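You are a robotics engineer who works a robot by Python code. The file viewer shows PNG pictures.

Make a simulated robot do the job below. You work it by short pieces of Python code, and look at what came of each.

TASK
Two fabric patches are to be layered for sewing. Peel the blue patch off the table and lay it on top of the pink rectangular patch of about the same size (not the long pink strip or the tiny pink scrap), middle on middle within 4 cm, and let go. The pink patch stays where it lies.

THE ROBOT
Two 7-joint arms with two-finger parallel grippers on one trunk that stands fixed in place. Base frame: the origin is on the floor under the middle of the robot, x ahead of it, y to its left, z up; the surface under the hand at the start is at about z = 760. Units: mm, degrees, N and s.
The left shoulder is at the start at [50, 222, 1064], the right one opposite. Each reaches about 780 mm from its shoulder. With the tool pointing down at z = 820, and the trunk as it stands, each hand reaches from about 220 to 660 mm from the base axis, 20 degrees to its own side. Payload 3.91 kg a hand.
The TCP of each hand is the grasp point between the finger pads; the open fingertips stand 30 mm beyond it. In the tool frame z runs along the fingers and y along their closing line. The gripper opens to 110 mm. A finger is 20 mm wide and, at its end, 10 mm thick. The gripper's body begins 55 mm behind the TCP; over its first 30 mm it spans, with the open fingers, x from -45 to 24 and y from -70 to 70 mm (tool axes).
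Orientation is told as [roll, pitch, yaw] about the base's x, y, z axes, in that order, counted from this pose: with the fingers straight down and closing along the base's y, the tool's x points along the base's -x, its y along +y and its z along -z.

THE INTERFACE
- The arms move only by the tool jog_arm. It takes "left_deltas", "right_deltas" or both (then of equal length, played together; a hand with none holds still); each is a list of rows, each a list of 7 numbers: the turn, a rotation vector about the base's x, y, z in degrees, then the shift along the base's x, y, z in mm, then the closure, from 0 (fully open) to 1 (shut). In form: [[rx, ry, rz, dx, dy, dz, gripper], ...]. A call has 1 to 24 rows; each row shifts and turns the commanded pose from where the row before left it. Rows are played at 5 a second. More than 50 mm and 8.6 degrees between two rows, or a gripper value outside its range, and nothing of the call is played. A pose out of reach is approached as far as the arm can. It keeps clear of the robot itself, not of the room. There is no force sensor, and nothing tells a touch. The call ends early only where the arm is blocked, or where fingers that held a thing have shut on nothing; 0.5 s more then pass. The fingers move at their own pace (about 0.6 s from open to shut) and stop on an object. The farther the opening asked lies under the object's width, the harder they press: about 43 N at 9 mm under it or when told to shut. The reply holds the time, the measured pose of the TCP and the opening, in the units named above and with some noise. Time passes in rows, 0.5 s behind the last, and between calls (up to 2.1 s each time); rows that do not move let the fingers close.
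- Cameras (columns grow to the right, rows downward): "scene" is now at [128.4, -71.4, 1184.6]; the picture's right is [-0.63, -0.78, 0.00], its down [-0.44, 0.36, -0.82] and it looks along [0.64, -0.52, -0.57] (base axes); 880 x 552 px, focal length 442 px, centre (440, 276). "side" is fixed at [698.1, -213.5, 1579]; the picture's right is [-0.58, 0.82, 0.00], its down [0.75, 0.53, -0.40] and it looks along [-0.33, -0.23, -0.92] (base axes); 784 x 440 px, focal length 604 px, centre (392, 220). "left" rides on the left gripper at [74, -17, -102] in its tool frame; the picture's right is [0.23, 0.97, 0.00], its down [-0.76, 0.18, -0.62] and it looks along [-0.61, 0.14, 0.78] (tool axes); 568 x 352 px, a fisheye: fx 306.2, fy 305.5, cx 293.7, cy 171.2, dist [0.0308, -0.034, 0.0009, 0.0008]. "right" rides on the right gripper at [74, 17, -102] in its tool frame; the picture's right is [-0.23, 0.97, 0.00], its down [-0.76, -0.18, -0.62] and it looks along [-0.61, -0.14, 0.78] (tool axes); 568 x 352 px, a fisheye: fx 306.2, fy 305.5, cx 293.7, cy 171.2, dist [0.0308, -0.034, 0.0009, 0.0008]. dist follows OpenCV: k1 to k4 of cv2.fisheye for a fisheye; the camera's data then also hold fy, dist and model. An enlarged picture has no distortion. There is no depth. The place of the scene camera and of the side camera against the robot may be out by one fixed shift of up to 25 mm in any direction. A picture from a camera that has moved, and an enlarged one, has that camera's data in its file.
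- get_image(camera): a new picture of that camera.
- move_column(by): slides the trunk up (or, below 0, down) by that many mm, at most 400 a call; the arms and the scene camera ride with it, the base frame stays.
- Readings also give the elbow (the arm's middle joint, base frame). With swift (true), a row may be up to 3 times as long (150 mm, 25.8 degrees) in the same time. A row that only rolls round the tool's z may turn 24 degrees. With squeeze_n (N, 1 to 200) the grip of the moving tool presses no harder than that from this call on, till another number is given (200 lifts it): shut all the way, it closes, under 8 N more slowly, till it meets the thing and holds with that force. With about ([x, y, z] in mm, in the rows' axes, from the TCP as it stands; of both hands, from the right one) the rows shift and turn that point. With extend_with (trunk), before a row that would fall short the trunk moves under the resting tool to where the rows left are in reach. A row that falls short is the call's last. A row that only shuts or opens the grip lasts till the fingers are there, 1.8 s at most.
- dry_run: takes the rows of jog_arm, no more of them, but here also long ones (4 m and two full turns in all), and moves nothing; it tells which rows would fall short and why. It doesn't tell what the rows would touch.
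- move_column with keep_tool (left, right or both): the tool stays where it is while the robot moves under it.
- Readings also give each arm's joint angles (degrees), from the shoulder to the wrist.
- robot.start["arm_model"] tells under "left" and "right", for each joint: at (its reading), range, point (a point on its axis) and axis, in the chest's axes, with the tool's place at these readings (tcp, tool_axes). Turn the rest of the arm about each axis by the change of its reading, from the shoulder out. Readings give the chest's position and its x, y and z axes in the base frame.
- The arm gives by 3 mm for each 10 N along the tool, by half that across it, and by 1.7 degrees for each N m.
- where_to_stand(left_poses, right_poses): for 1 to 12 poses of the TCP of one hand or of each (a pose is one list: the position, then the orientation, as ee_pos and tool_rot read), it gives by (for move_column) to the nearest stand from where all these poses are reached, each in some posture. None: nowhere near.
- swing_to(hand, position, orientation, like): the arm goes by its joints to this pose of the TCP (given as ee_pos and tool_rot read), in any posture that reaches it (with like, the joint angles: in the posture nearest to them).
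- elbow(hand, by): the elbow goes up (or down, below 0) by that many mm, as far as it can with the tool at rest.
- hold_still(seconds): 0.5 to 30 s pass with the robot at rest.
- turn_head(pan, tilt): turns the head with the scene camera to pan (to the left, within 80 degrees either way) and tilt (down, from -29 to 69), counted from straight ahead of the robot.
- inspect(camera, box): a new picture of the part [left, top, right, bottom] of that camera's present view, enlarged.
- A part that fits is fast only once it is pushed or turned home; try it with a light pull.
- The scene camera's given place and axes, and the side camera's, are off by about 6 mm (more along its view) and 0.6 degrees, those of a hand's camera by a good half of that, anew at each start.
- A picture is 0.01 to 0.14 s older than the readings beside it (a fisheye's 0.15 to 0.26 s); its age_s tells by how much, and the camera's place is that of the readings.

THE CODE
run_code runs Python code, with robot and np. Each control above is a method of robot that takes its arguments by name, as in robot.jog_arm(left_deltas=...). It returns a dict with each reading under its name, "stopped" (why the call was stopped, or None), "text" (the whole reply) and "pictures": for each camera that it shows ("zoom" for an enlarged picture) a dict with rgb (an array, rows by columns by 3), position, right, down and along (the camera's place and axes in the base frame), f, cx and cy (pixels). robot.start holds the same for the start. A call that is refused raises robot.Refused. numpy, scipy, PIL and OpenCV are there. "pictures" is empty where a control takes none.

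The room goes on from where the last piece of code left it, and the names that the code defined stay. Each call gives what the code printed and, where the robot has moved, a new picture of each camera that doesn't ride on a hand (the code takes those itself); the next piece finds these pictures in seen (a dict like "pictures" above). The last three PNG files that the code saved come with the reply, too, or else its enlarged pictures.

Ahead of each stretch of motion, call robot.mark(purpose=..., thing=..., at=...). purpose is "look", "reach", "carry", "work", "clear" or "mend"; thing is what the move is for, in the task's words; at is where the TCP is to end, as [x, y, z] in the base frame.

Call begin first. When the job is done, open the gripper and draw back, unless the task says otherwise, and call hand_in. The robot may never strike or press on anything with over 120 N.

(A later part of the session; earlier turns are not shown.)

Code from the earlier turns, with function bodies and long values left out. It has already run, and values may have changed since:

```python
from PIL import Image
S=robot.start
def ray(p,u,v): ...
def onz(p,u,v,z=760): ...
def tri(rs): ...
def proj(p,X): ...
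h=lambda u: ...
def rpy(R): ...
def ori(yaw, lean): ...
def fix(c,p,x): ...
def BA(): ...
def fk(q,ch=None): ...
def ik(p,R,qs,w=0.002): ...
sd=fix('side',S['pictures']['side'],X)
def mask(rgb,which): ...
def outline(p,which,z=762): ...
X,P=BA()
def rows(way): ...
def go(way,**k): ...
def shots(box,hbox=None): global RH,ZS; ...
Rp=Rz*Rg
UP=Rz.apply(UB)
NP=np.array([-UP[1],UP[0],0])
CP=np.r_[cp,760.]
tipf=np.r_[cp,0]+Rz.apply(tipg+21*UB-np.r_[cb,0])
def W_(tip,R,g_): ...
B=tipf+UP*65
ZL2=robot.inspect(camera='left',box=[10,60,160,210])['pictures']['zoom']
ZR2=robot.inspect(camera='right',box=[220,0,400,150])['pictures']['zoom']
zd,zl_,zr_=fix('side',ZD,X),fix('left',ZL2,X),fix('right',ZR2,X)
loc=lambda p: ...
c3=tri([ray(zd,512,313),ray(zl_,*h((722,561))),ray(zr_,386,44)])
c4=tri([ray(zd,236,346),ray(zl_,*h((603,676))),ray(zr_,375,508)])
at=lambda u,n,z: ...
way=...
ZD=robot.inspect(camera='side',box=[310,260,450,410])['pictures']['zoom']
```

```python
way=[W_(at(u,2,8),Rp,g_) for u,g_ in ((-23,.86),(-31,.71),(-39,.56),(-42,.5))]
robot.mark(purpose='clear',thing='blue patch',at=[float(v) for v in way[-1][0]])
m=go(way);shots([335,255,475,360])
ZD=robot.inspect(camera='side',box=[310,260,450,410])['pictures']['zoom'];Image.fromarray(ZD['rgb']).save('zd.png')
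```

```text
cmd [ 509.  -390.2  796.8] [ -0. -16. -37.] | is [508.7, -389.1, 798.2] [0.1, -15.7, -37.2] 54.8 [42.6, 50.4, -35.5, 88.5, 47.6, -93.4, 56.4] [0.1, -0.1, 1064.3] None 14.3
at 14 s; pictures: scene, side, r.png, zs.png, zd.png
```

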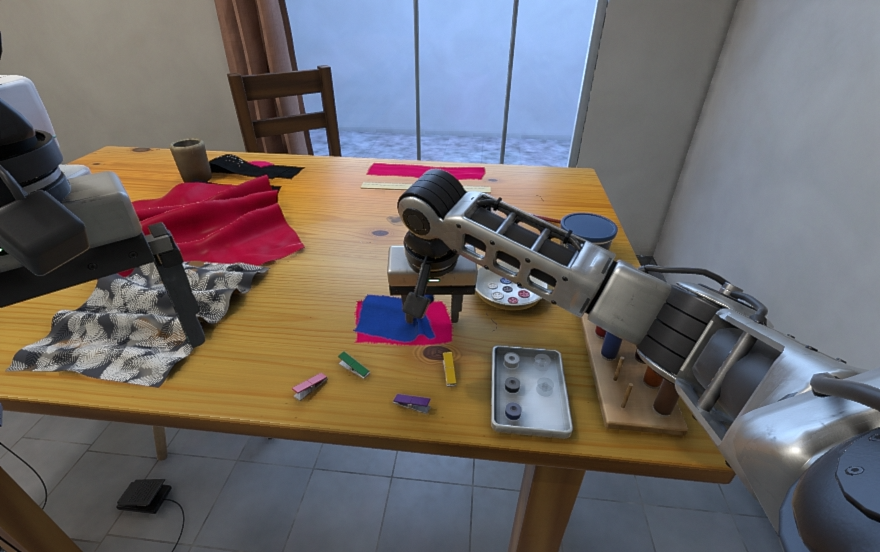

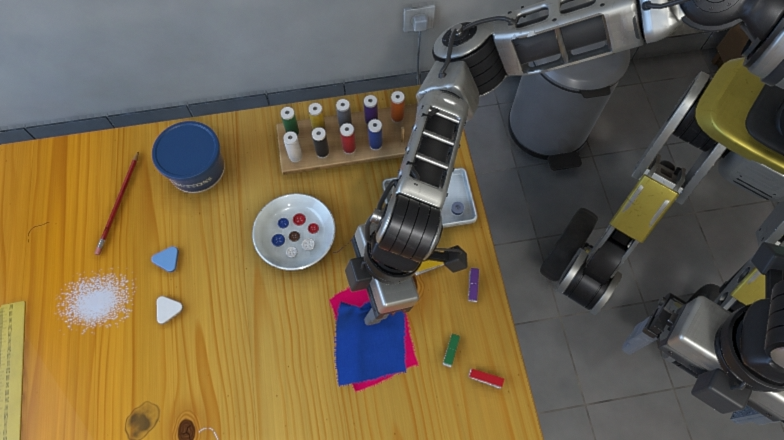

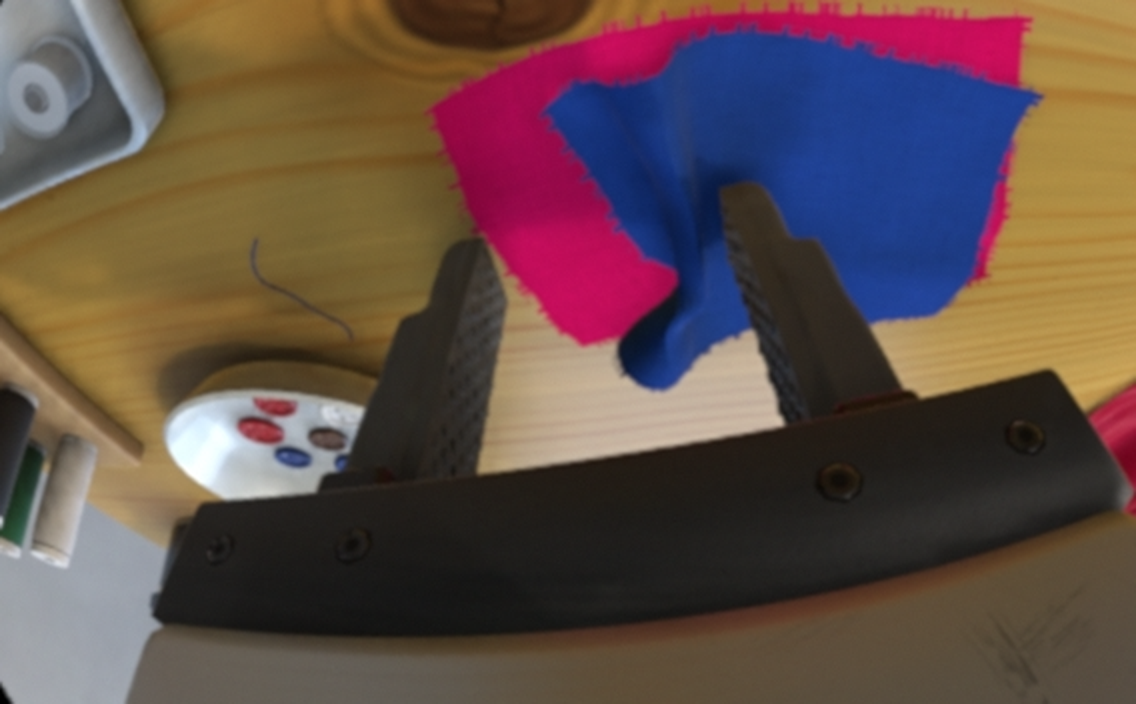

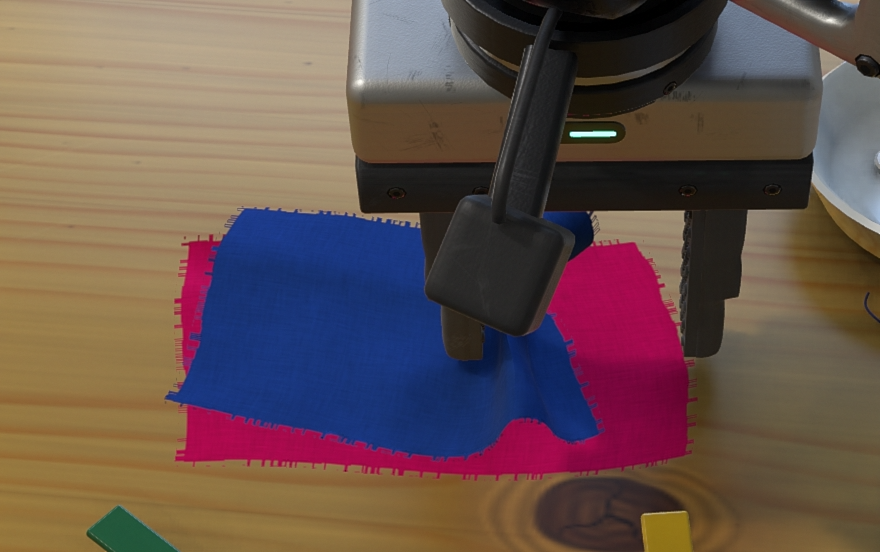

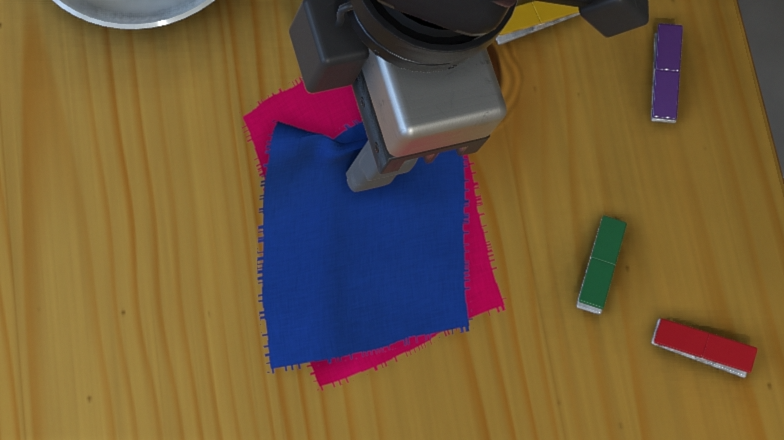

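```python
ZR3=robot.inspect(camera='right',box=[270,80,400,210])['pictures']['zoom'];ZR3['T']=Rp;Image.fromarray(np.clip(ZR3['rgb']*1.5,0,255).astype(np.uint8)).resize((1136,1136),Image.LANCZOS).save('zr.png')
ZL3=robot.inspect(camera='left',box=[5,40,95,140])['pictures']['zoom'];Image.fromarray(np.clip(ZL3['rgb']*1.5,0,255).astype(np.uint8)).resize((1136,1136),Image.LANCZOS).save('zl.png')
ZD3=robot.inspect(camera='side',box=[320,280,420,345])['pictures']['zoom'];Image.fromarray(np.clip(ZD3['rgb']*1.5,0,255).astype(np.uint8)).save('zd.png')
print('bowl',loc(np.array([498,-540,776.])), 'rim',loc(onz(fix('side',S['pictures']['side'],X),322,260,782)))
```

```text
bowl [-168.3  -71.1   16. ] rim [-111.6  -41.7   22. ]
at 14 s; pictures: zr.png, zl.png, zd.png
```

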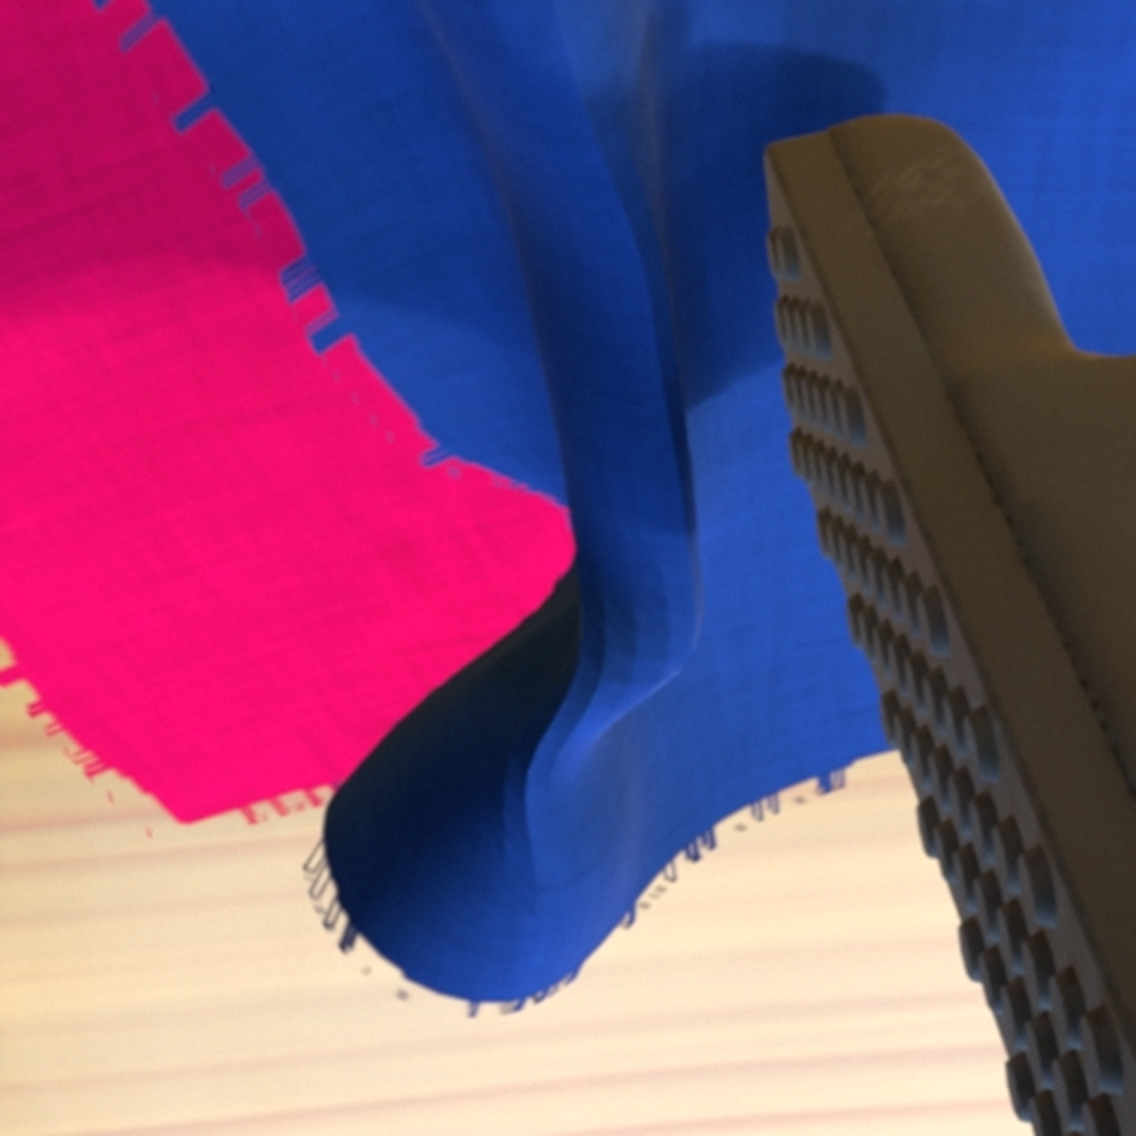

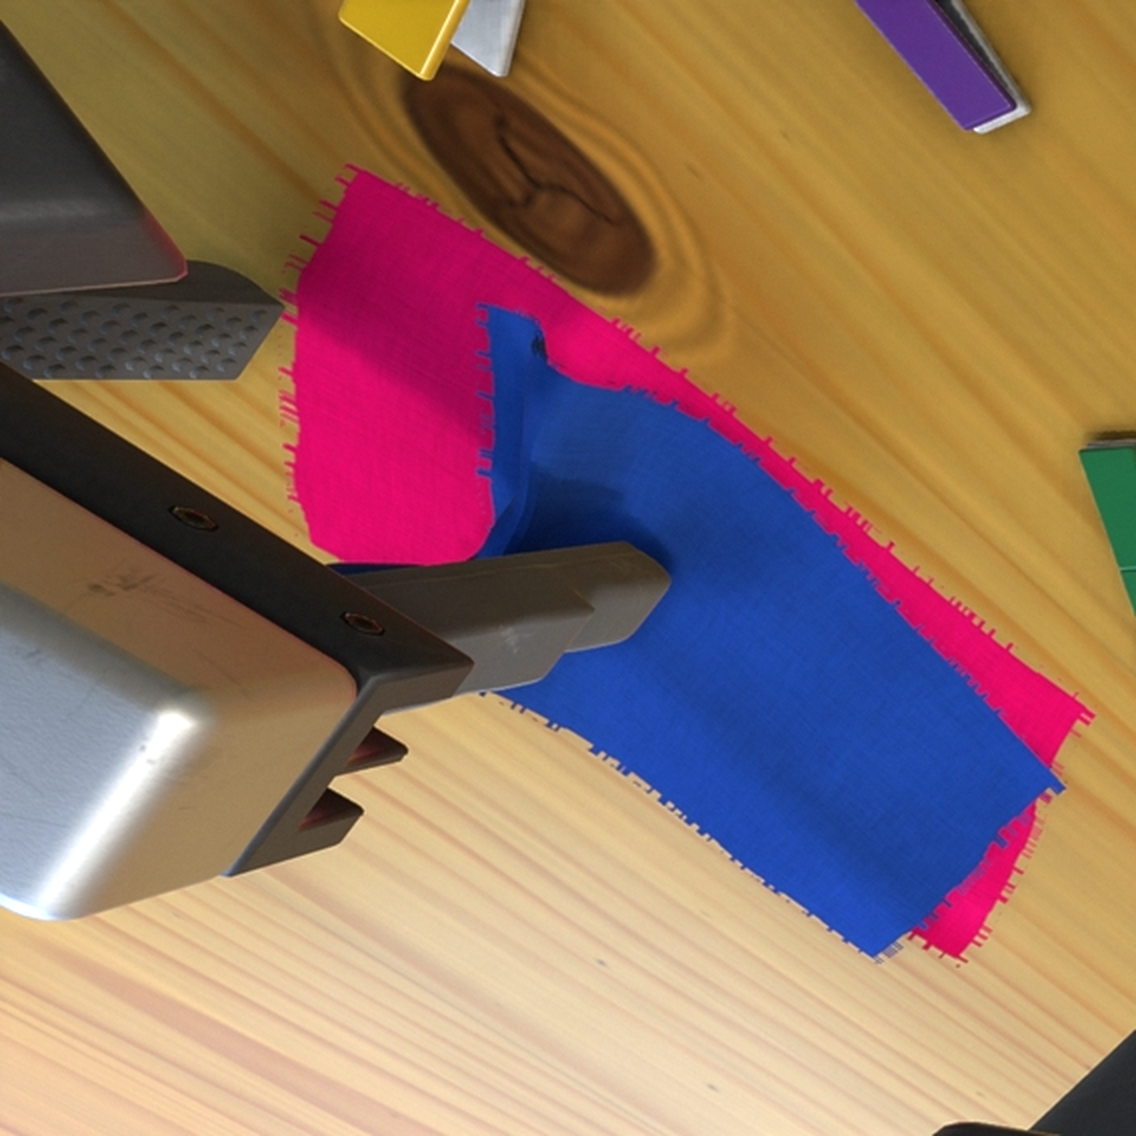

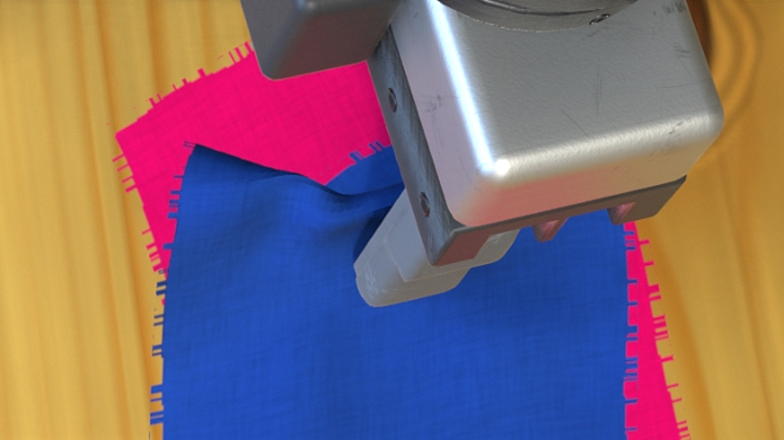

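```python
zd,zl_,zr_,zs_=fix('side',ZD3,X),fix('left',ZL3,X),fix('right',ZR3,X),fix('scene',ZS,X)
for ur in ((327,820),(335,790),(345,920),(420,700),(500,1000)):
    t=tri([ray(zd,195,143),ray(zr_,*h(ur))]);print(ur,loc(t[0]),np.round(t[1],1),proj(zs_,t[0]),proj(zl_,t[0])*2)
for nm,ur,ud in (('edge under',(570,515),(328,183)),('edge',(440,455),(358,160)),('ridge',(695,640),(300,215))):
    t=tri([ray(zd,*ud),ray(zr_,*h(ur))]);print(nm,loc(t[0]),np.round(t[1],1))
for ur in ((160,20),(250,160),(350,340),(440,455),(570,515),(575,570),(450,680),(335,790)): print(ur,loc(onz(zr_,*h(ur),762)))
ZS3=robot.inspect(camera='scene',box=[395,280,465,345])['pictures']['zoom'];Image.fromarray(np.clip(ZS3['rgb']*1.6,0,255).astype(np.uint8)).save('zs.png')
ZR4=robot.inspect(camera='right',box=[295,125,370,200])['pictures']['zoom'];ZR4['T']=Rp;Image.fromarray((255*(ZR4['rgb']/255)**.5).astype(np.uint8)).resize((1136,1136),Image.LANCZOS).save('zr.png')
```

```text
(327, 820) [-46.5 -32.2  12.8] [1.3 1.3] [597.1 240.7] [339.9 552.9]
(335, 790) [-46.4 -32.2  10.7] [2. 2.] [596.7 246.4] [350.5 550.2]
(345, 920) [-45.2 -32.3  20.6] [0.3 0.3] [592.3 219.3] [309.4 569.8]
(420, 700) [-43.5 -31.4   6.7] [6. 6.] [586.9 258.9] [387.7 553.3]
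(500, 1000) [-38.9 -31.9  30. ] [3.6 3.6] [570.7 194.4] [301.  607.2]
edge under [-28.5  -7.8  12.4] [2.8 2.8]
edge [-33.5  -0.9  11.1] [1. 1.]
ridge [-22.5 -15.3  17.4] [2.8 2.8]
(160, 20) [-42.1  26.    2. ]
(250, 160) [-39.6  15.8   2. ]
(350, 340) [-36.7   1.1   2. ]
(440, 455) [-33.  -10.2   2. ]
(570, 515) [-25.7 -18.1   2. ]
(575, 570) [-26.  -23.6   2. ]
(450, 680) [-35.8 -32.8   2. ]
(335, 790) [-45.9 -43.1   2. ]
at 14 s; pictures: zs.png, zr.png
```

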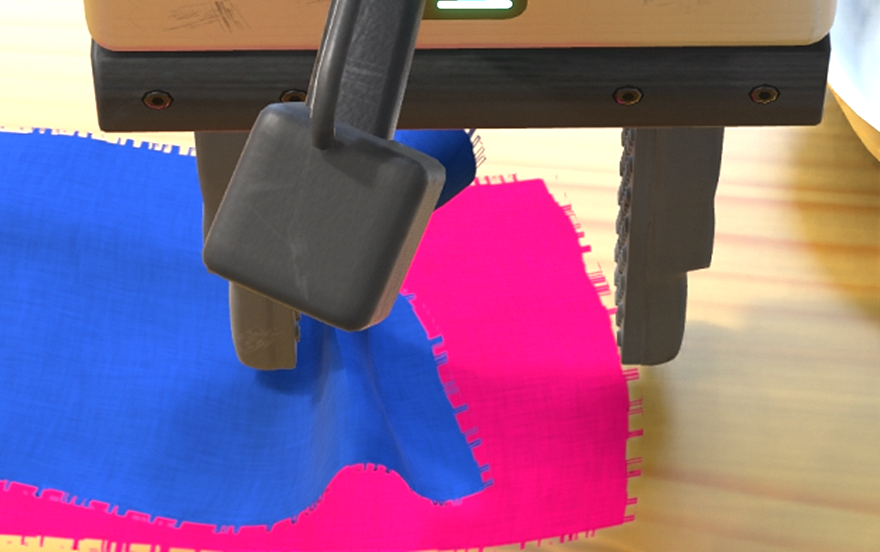

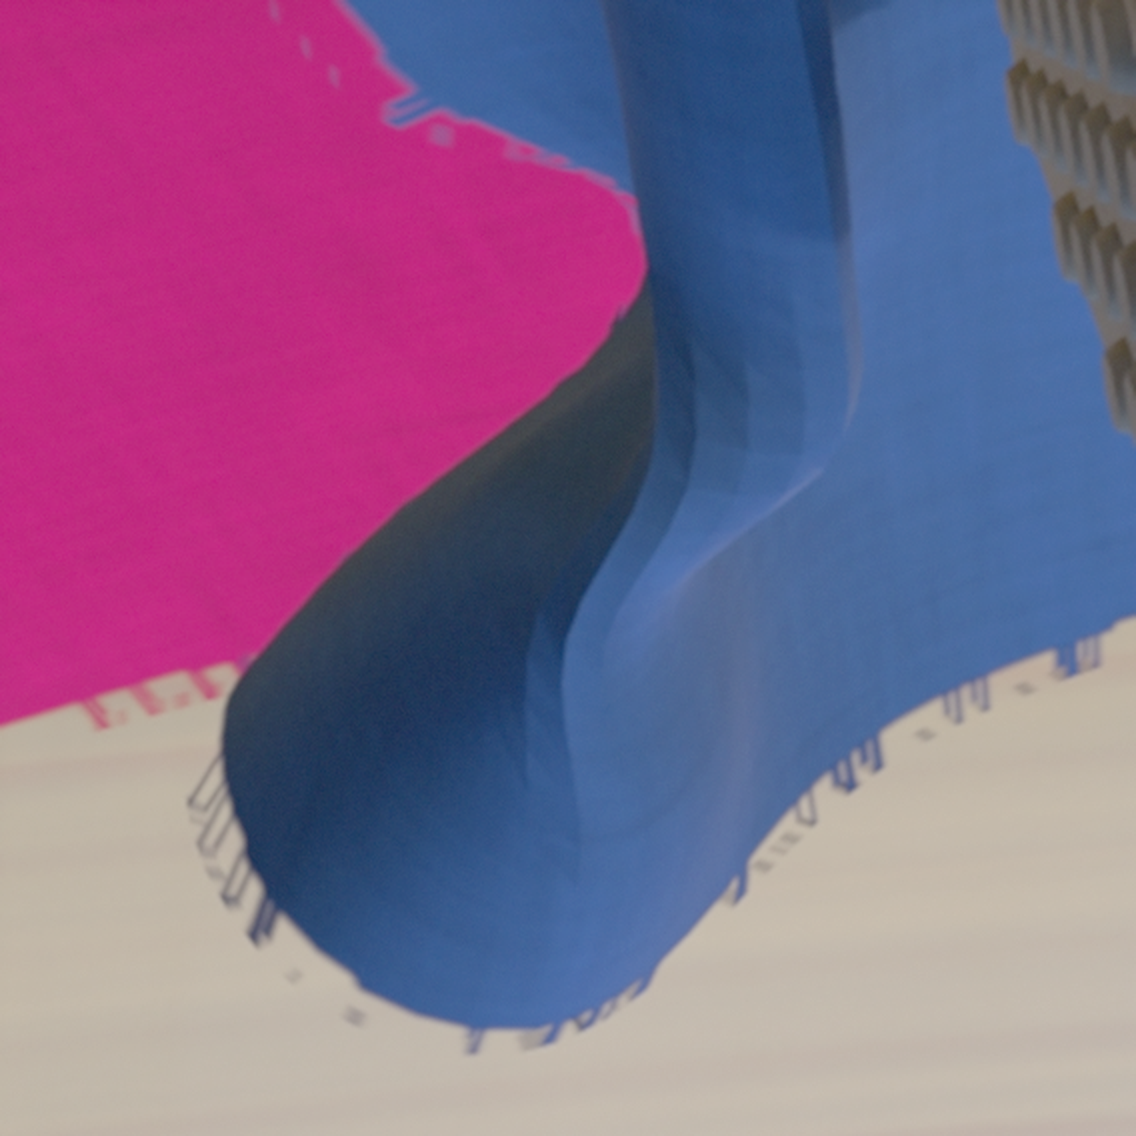

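```python
print('inner finger corner',loc(onz(zr_,*h((765,148)),766.6)))
Rv=ori(-37,0)
way=[W_(at(u,n,z),ori(-37,l),g_) for u,n,z,l,g_ in ((-35,1,9,11,.62),(-27,-1,8.5,5,.76),(-20,-2,7,0,.87),(-19,-2,4.5,0,.87),(-19,-2,2,0,.87),(-19,-2,0.8,0,.87))]
d=robot.dry_run(right_deltas=rows(way+[W_(at(-38,-2,0.8),Rv,.5),W_(at(-40,-2,40),Rv,.5)]));print(d['text'])
if 'every row' in d['text']:
    robot.mark(purpose='mend',thing='blue patch',at=[float(v) for v in at(-37,-2,31)])
    m=go(way);shots([335,255,475,360])
    ZR3=robot.inspect(camera='right',box=[240,70,370,200])['pictures']['zoom'];ZR3['T']=Rv;Image.fromarray(np.clip(ZR3['rgb']*1.5,0,255).astype(np.uint8)).resize((1136,1136),Image.LANCZOS).save('zr.png')
```

```text
inner finger corner [-12.5  12.9   6.6]
every row is in reach
cmd [ 532.7 -379.2  790.8] [  0.   0. -37.] | is [532.9, -378.9, 792.6] [0.2, 0.1, -37.0] 14.9 [53.7, 40.5, -36.8, 65.6, 53.8, -100.9, 45.6] [0.1, -0.0, 1064.3] None 16.0
at 16 s; pictures: scene, side, r.png, zs.png, zr.png
```

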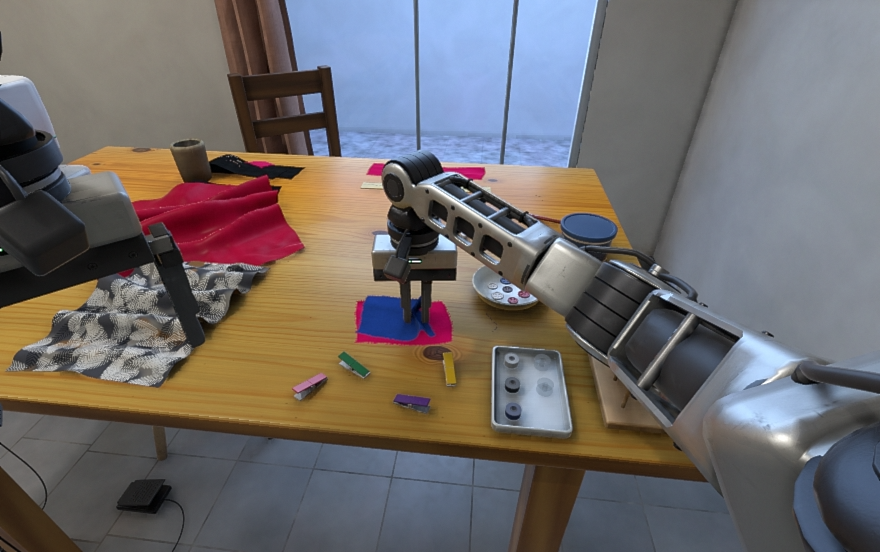

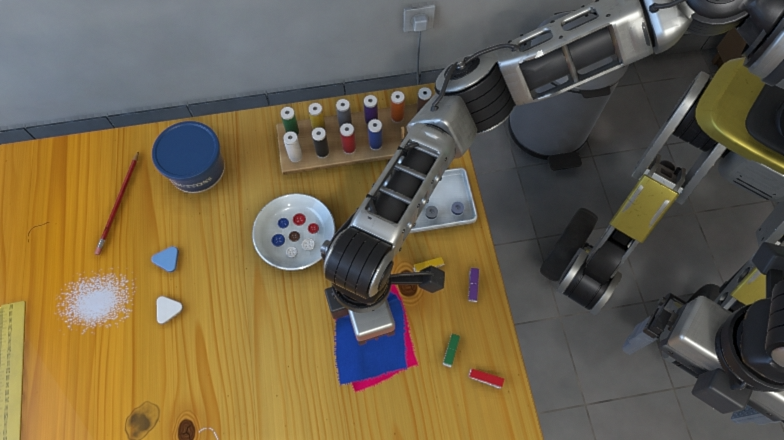

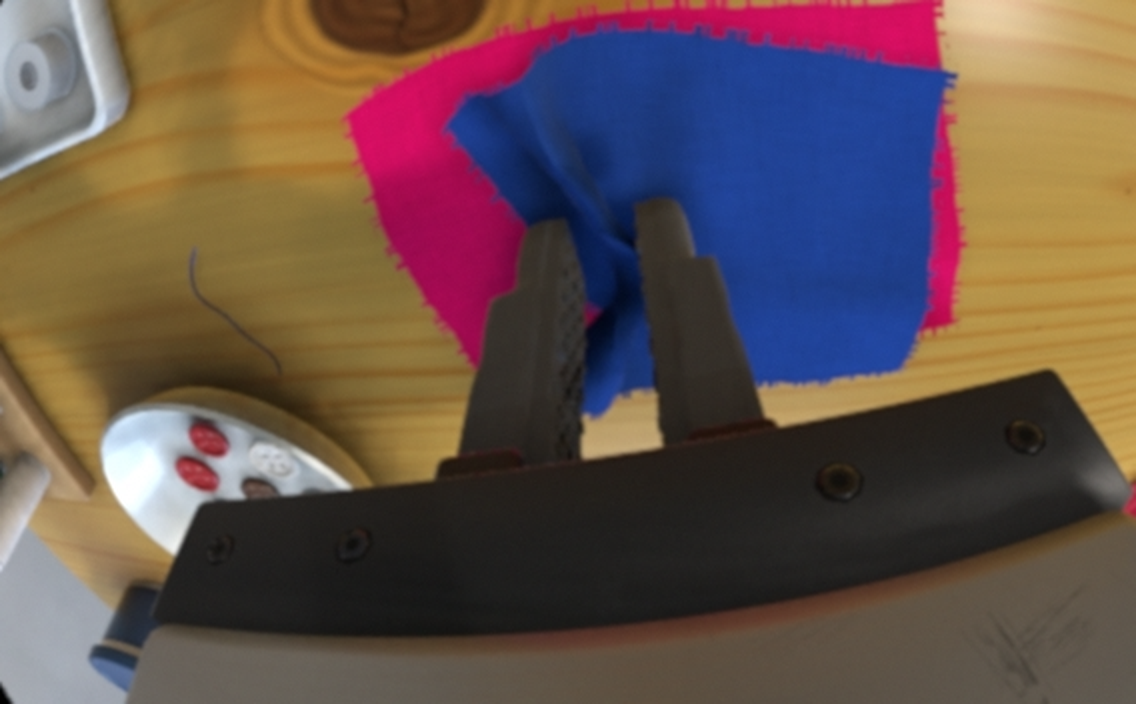

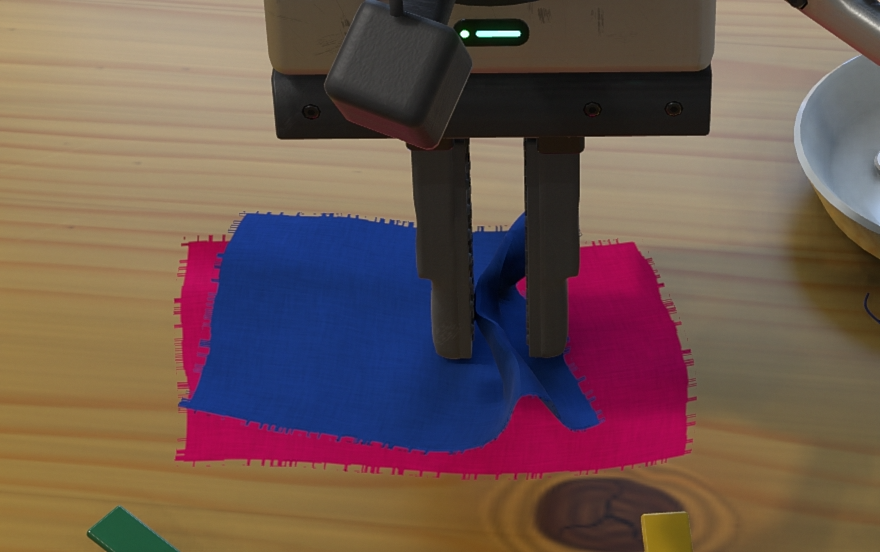

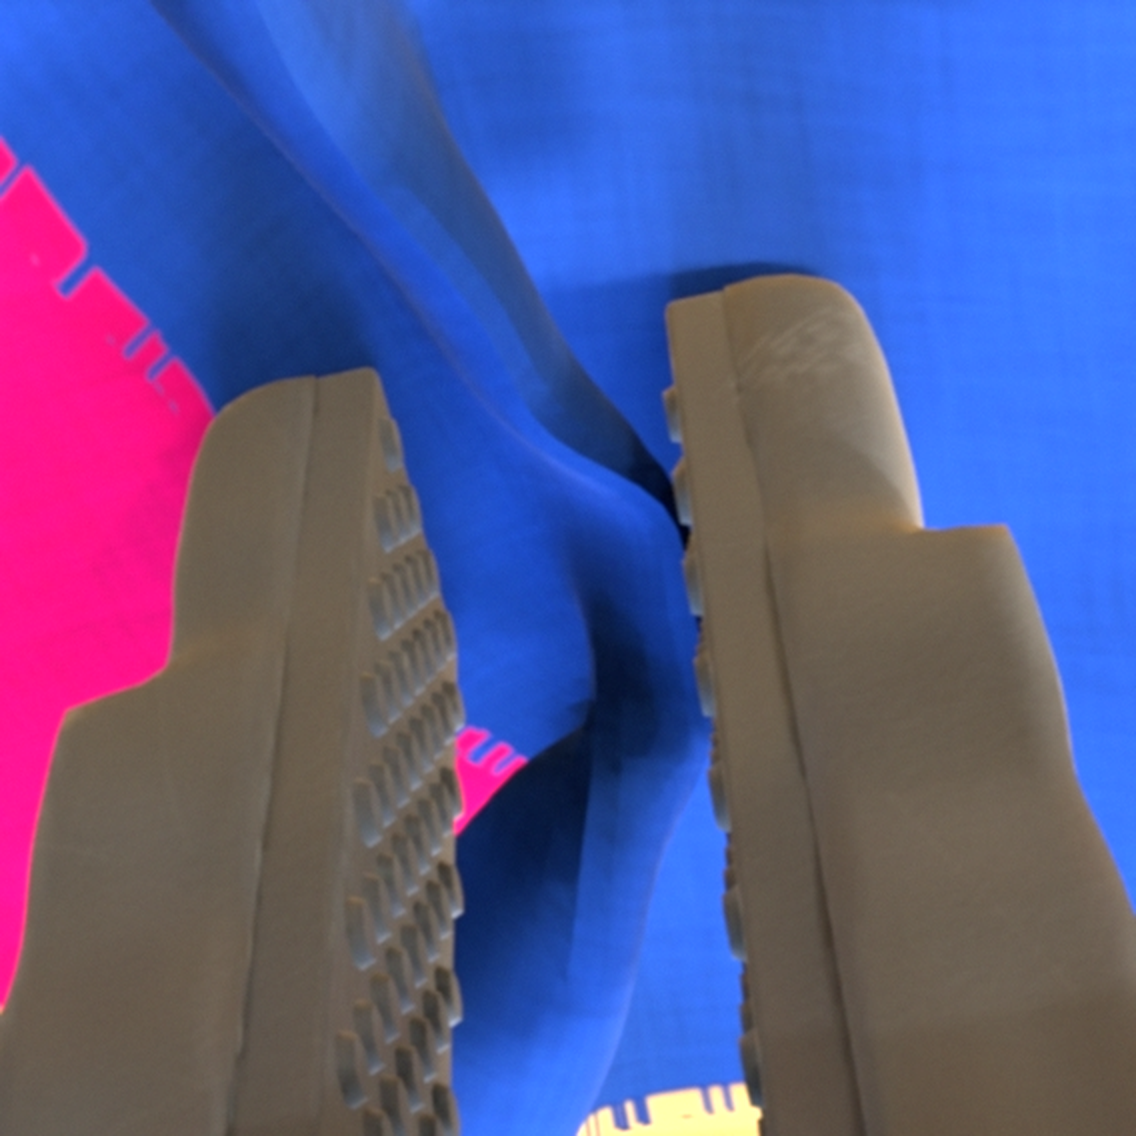

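```python
way=[W_(at(-19-19*f,-2,0.8),Rv,.87-.36*f) for f in (.2,.4,.6,.8,1)]
m=go(way);shots([335,255,475,360])
ZD=robot.inspect(camera='side',box=[310,260,450,410])['pictures']['zoom'];Image.fromarray(ZD['rgb']).save('zd.png')
```

```text
cmd [ 521.2 -394.4  790.8] [  0.   0. -37.] | is [521.5, -394.8, 791.8] [0.0, -0.2, -36.9] 53.6 [51.8, 43.2, -35.8, 67.9, 54.8, -100.9, 45.0] [-0.1, 0.1, 1064.3] None 17.2
at 17 s; pictures: scene, side, r.png, zs.png, zd.png
```

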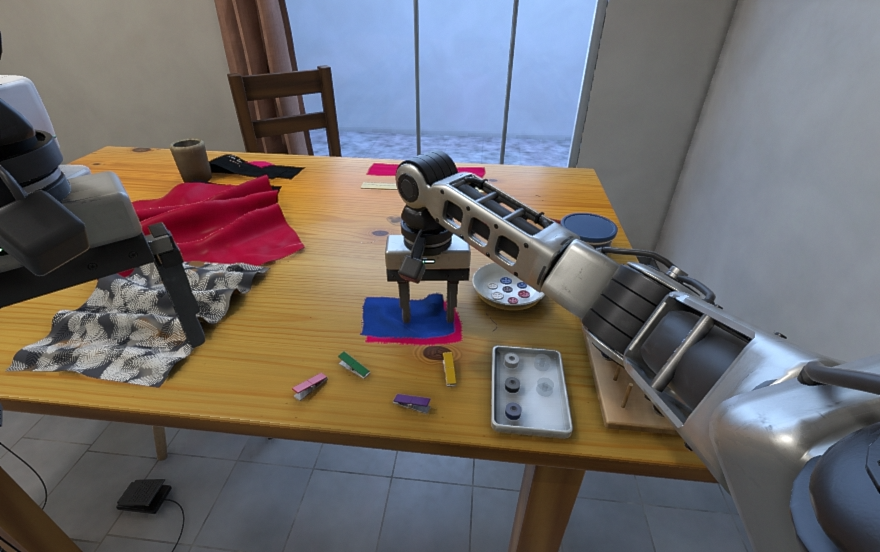

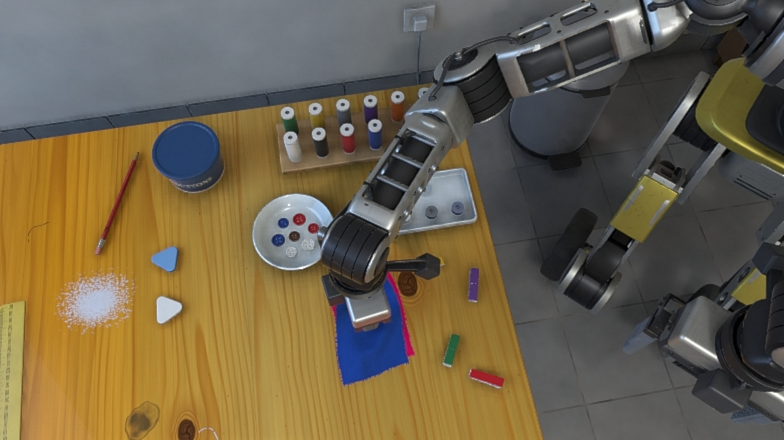

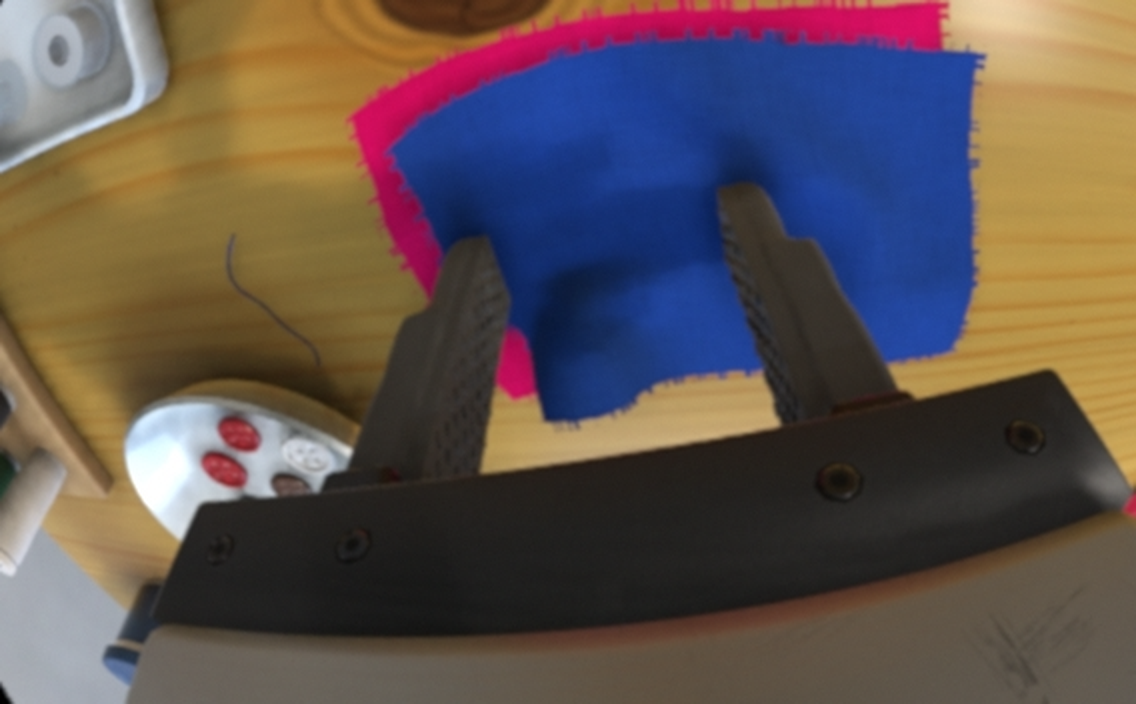

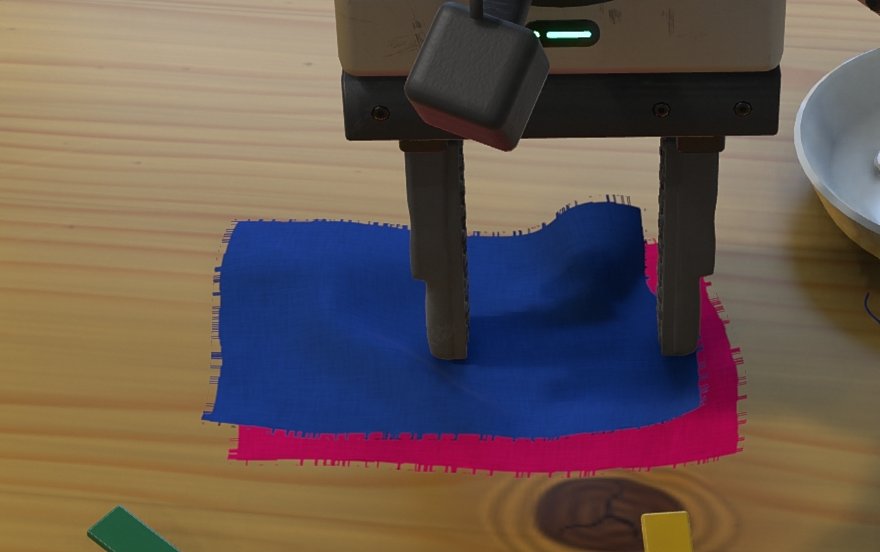

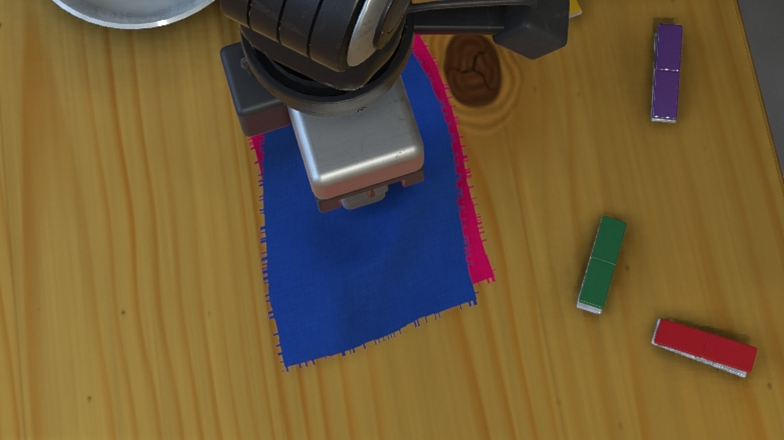

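```python
zs_=fix('scene',ZS,X)
for nm,u in (('p3',(235,459)),('p2',(740,450)),('b3',(207,417)),('b2',(700,407)),('b4',(236,221))): print(nm,loc(onz(zs_,*u,761)))
ZR3=robot.inspect(camera='right',box=[235,120,345,225])['pictures']['zoom'];ZR3['T']=Rv;Image.fromarray((255*(ZR3['rgb']/255)**.6).astype(np.uint8)).resize((1136,1136),Image.LANCZOS).save('zr.png')
ZS3=robot.inspect(camera='scene',box=[405,282,470,328])['pictures']['zoom'];Image.fromarray((255*(ZS3['rgb']/255)**.6).astype(np.uint8)).save('zs.png')
ZL3=robot.inspect(camera='left',box=[0,30,90,130])['pictures']['zoom'];Image.fromarray((255*(ZL3['rgb']/255)**.6).astype(np.uint8)).resize((1136,1136),Image.LANCZOS).save('zl.png')
```

```text
p3 [51.9 45.1  1. ]
p2 [-83.4  44.9   1. ]
b3 [61.3 28.2  1. ]
b2 [-73.6  27.5   1. ]
b4 [ 62.9 -60.2   1. ]
at 17 s; pictures: zr.png, zs.png, zl.png
```

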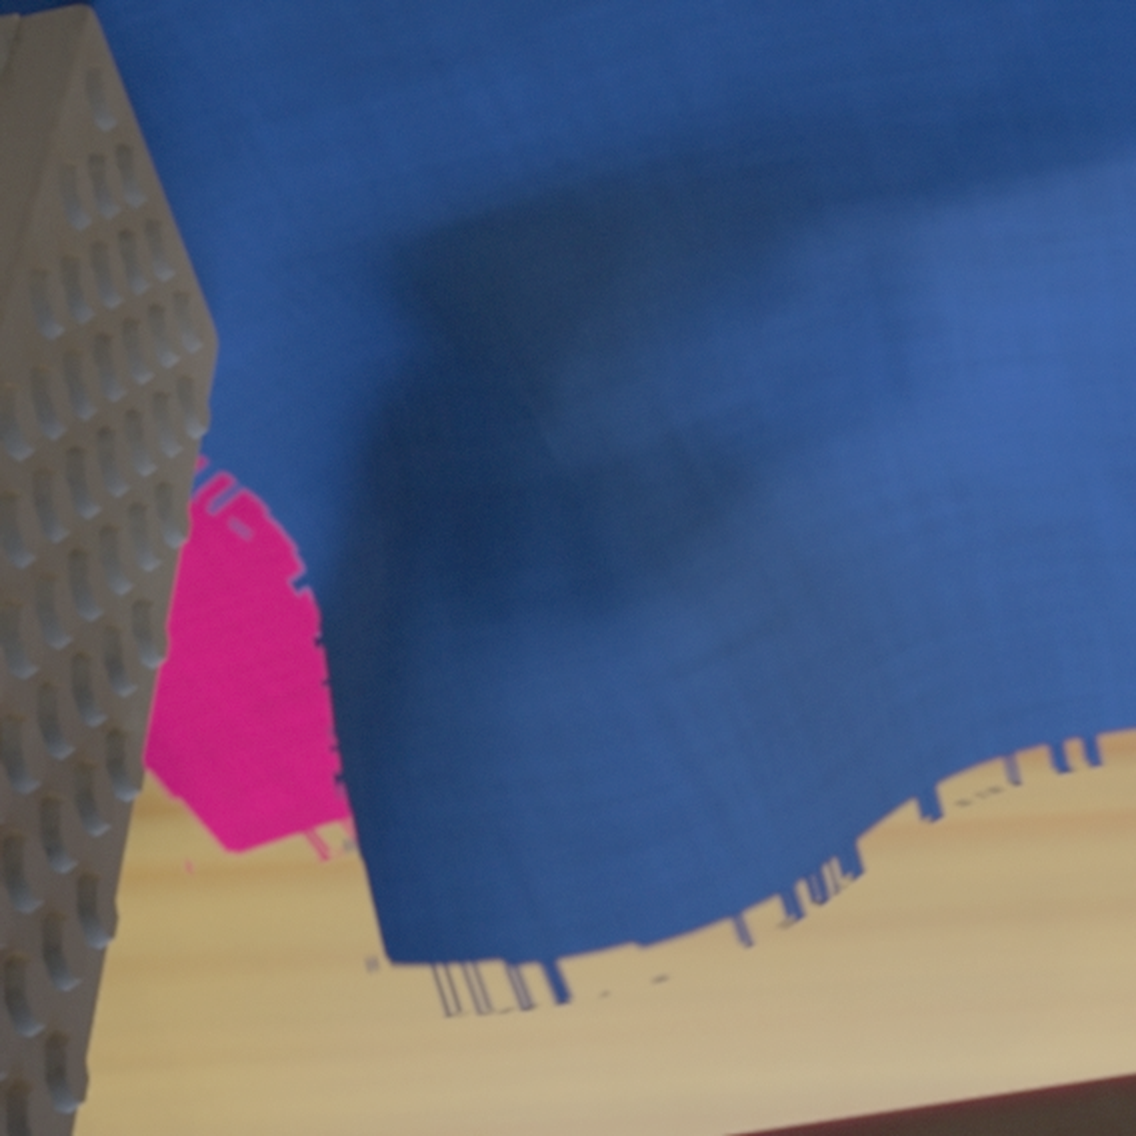

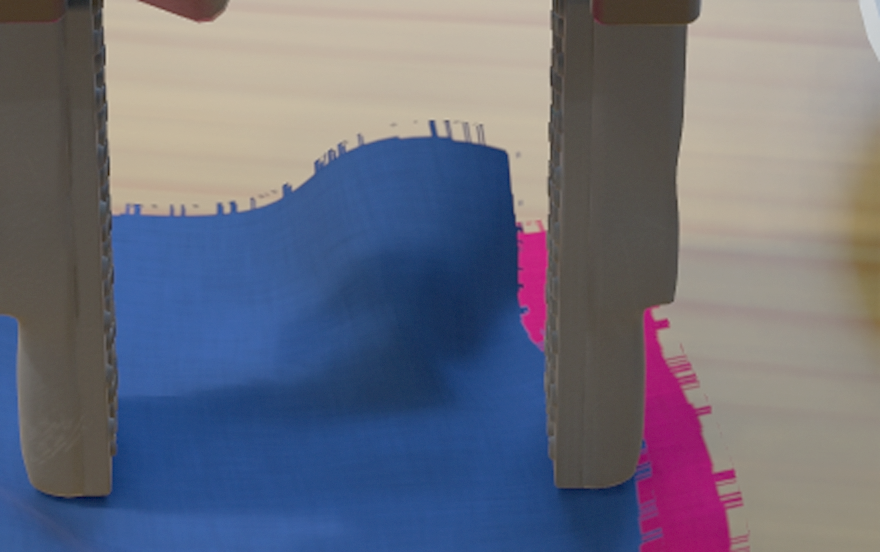

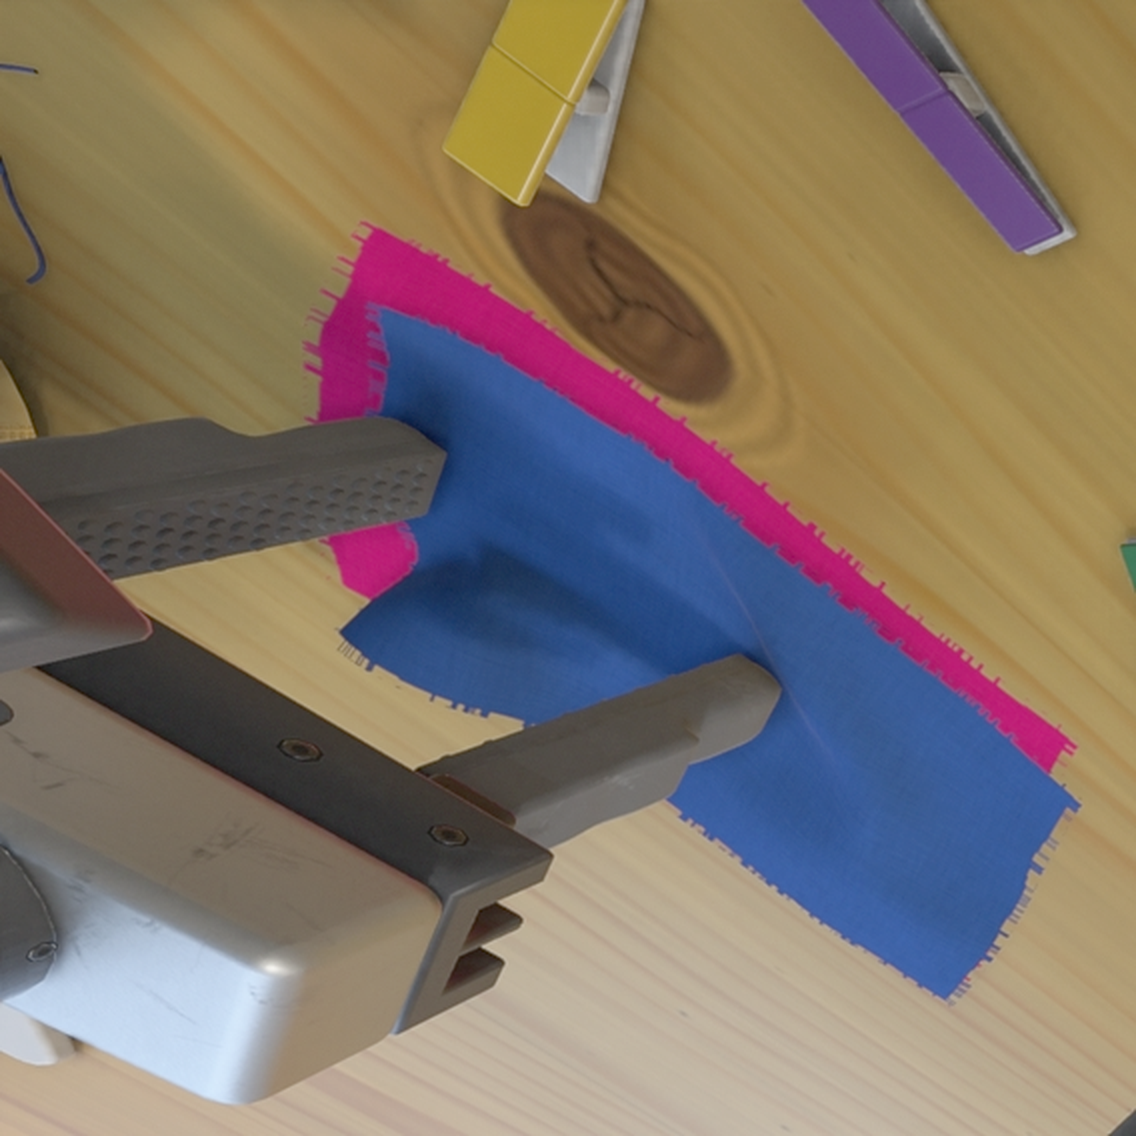

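```python
way=[W_(at(u,n,z),ori(-37,l),g_) for u,n,z,l,g_ in ((-38,-2,6,0,.51),(-38,-2,18,0,.51),(-40,-1,42,2,.45),(-46,4,74,6,.25),(-55,12,105,10,0),(-64,21,128,13,0),(-68,25,138,15,0))]
d=robot.dry_run(right_deltas=rows(way));print(d['text'])
if 'every row' in d['text']:
    robot.mark(purpose='clear',thing='blue patch',at=[float(v) for v in way[-1][0]])
    m=go(way);shots([335,255,475,360])
    ZD=robot.inspect(camera='side',box=[310,255,450,405])['pictures']['zoom'];Image.fromarray(ZD['rgb']).save('zd.png')
    ZL3=robot.inspect(camera='left',box=[0,30,90,130])['pictures']['zoom'];Image.fromarray(ZL3['rgb']).save('zl.png')
    for c,p in(('side',ZD),('scene',ZS)):
        W,cc,ang,ar=outline(fix(c,p,X),'b',763);print(c,loc(np.r_[cc,760]),ang,ar)
```

```text
every row is in reach
cmd [ 475.4 -397.4  927. ] [  0. -15. -37.] | is [476.2, -396.8, 926.9] [-0.2, -14.9, -37.0] 109.6 [60.1, 60.5, -40.8, 97.4, 63.5, -107.0, 60.1] [0.1, -0.1, 1064.3] None 19.0
side [-0.3 -6.9  0. ] 39.643753689589 11458.726244652178
scene [-3.8 -6.2  0. ] 43.6689088380798 12463.291933177505
at 19 s; pictures: scene, side, zs.png, zd.png, zl.png
```

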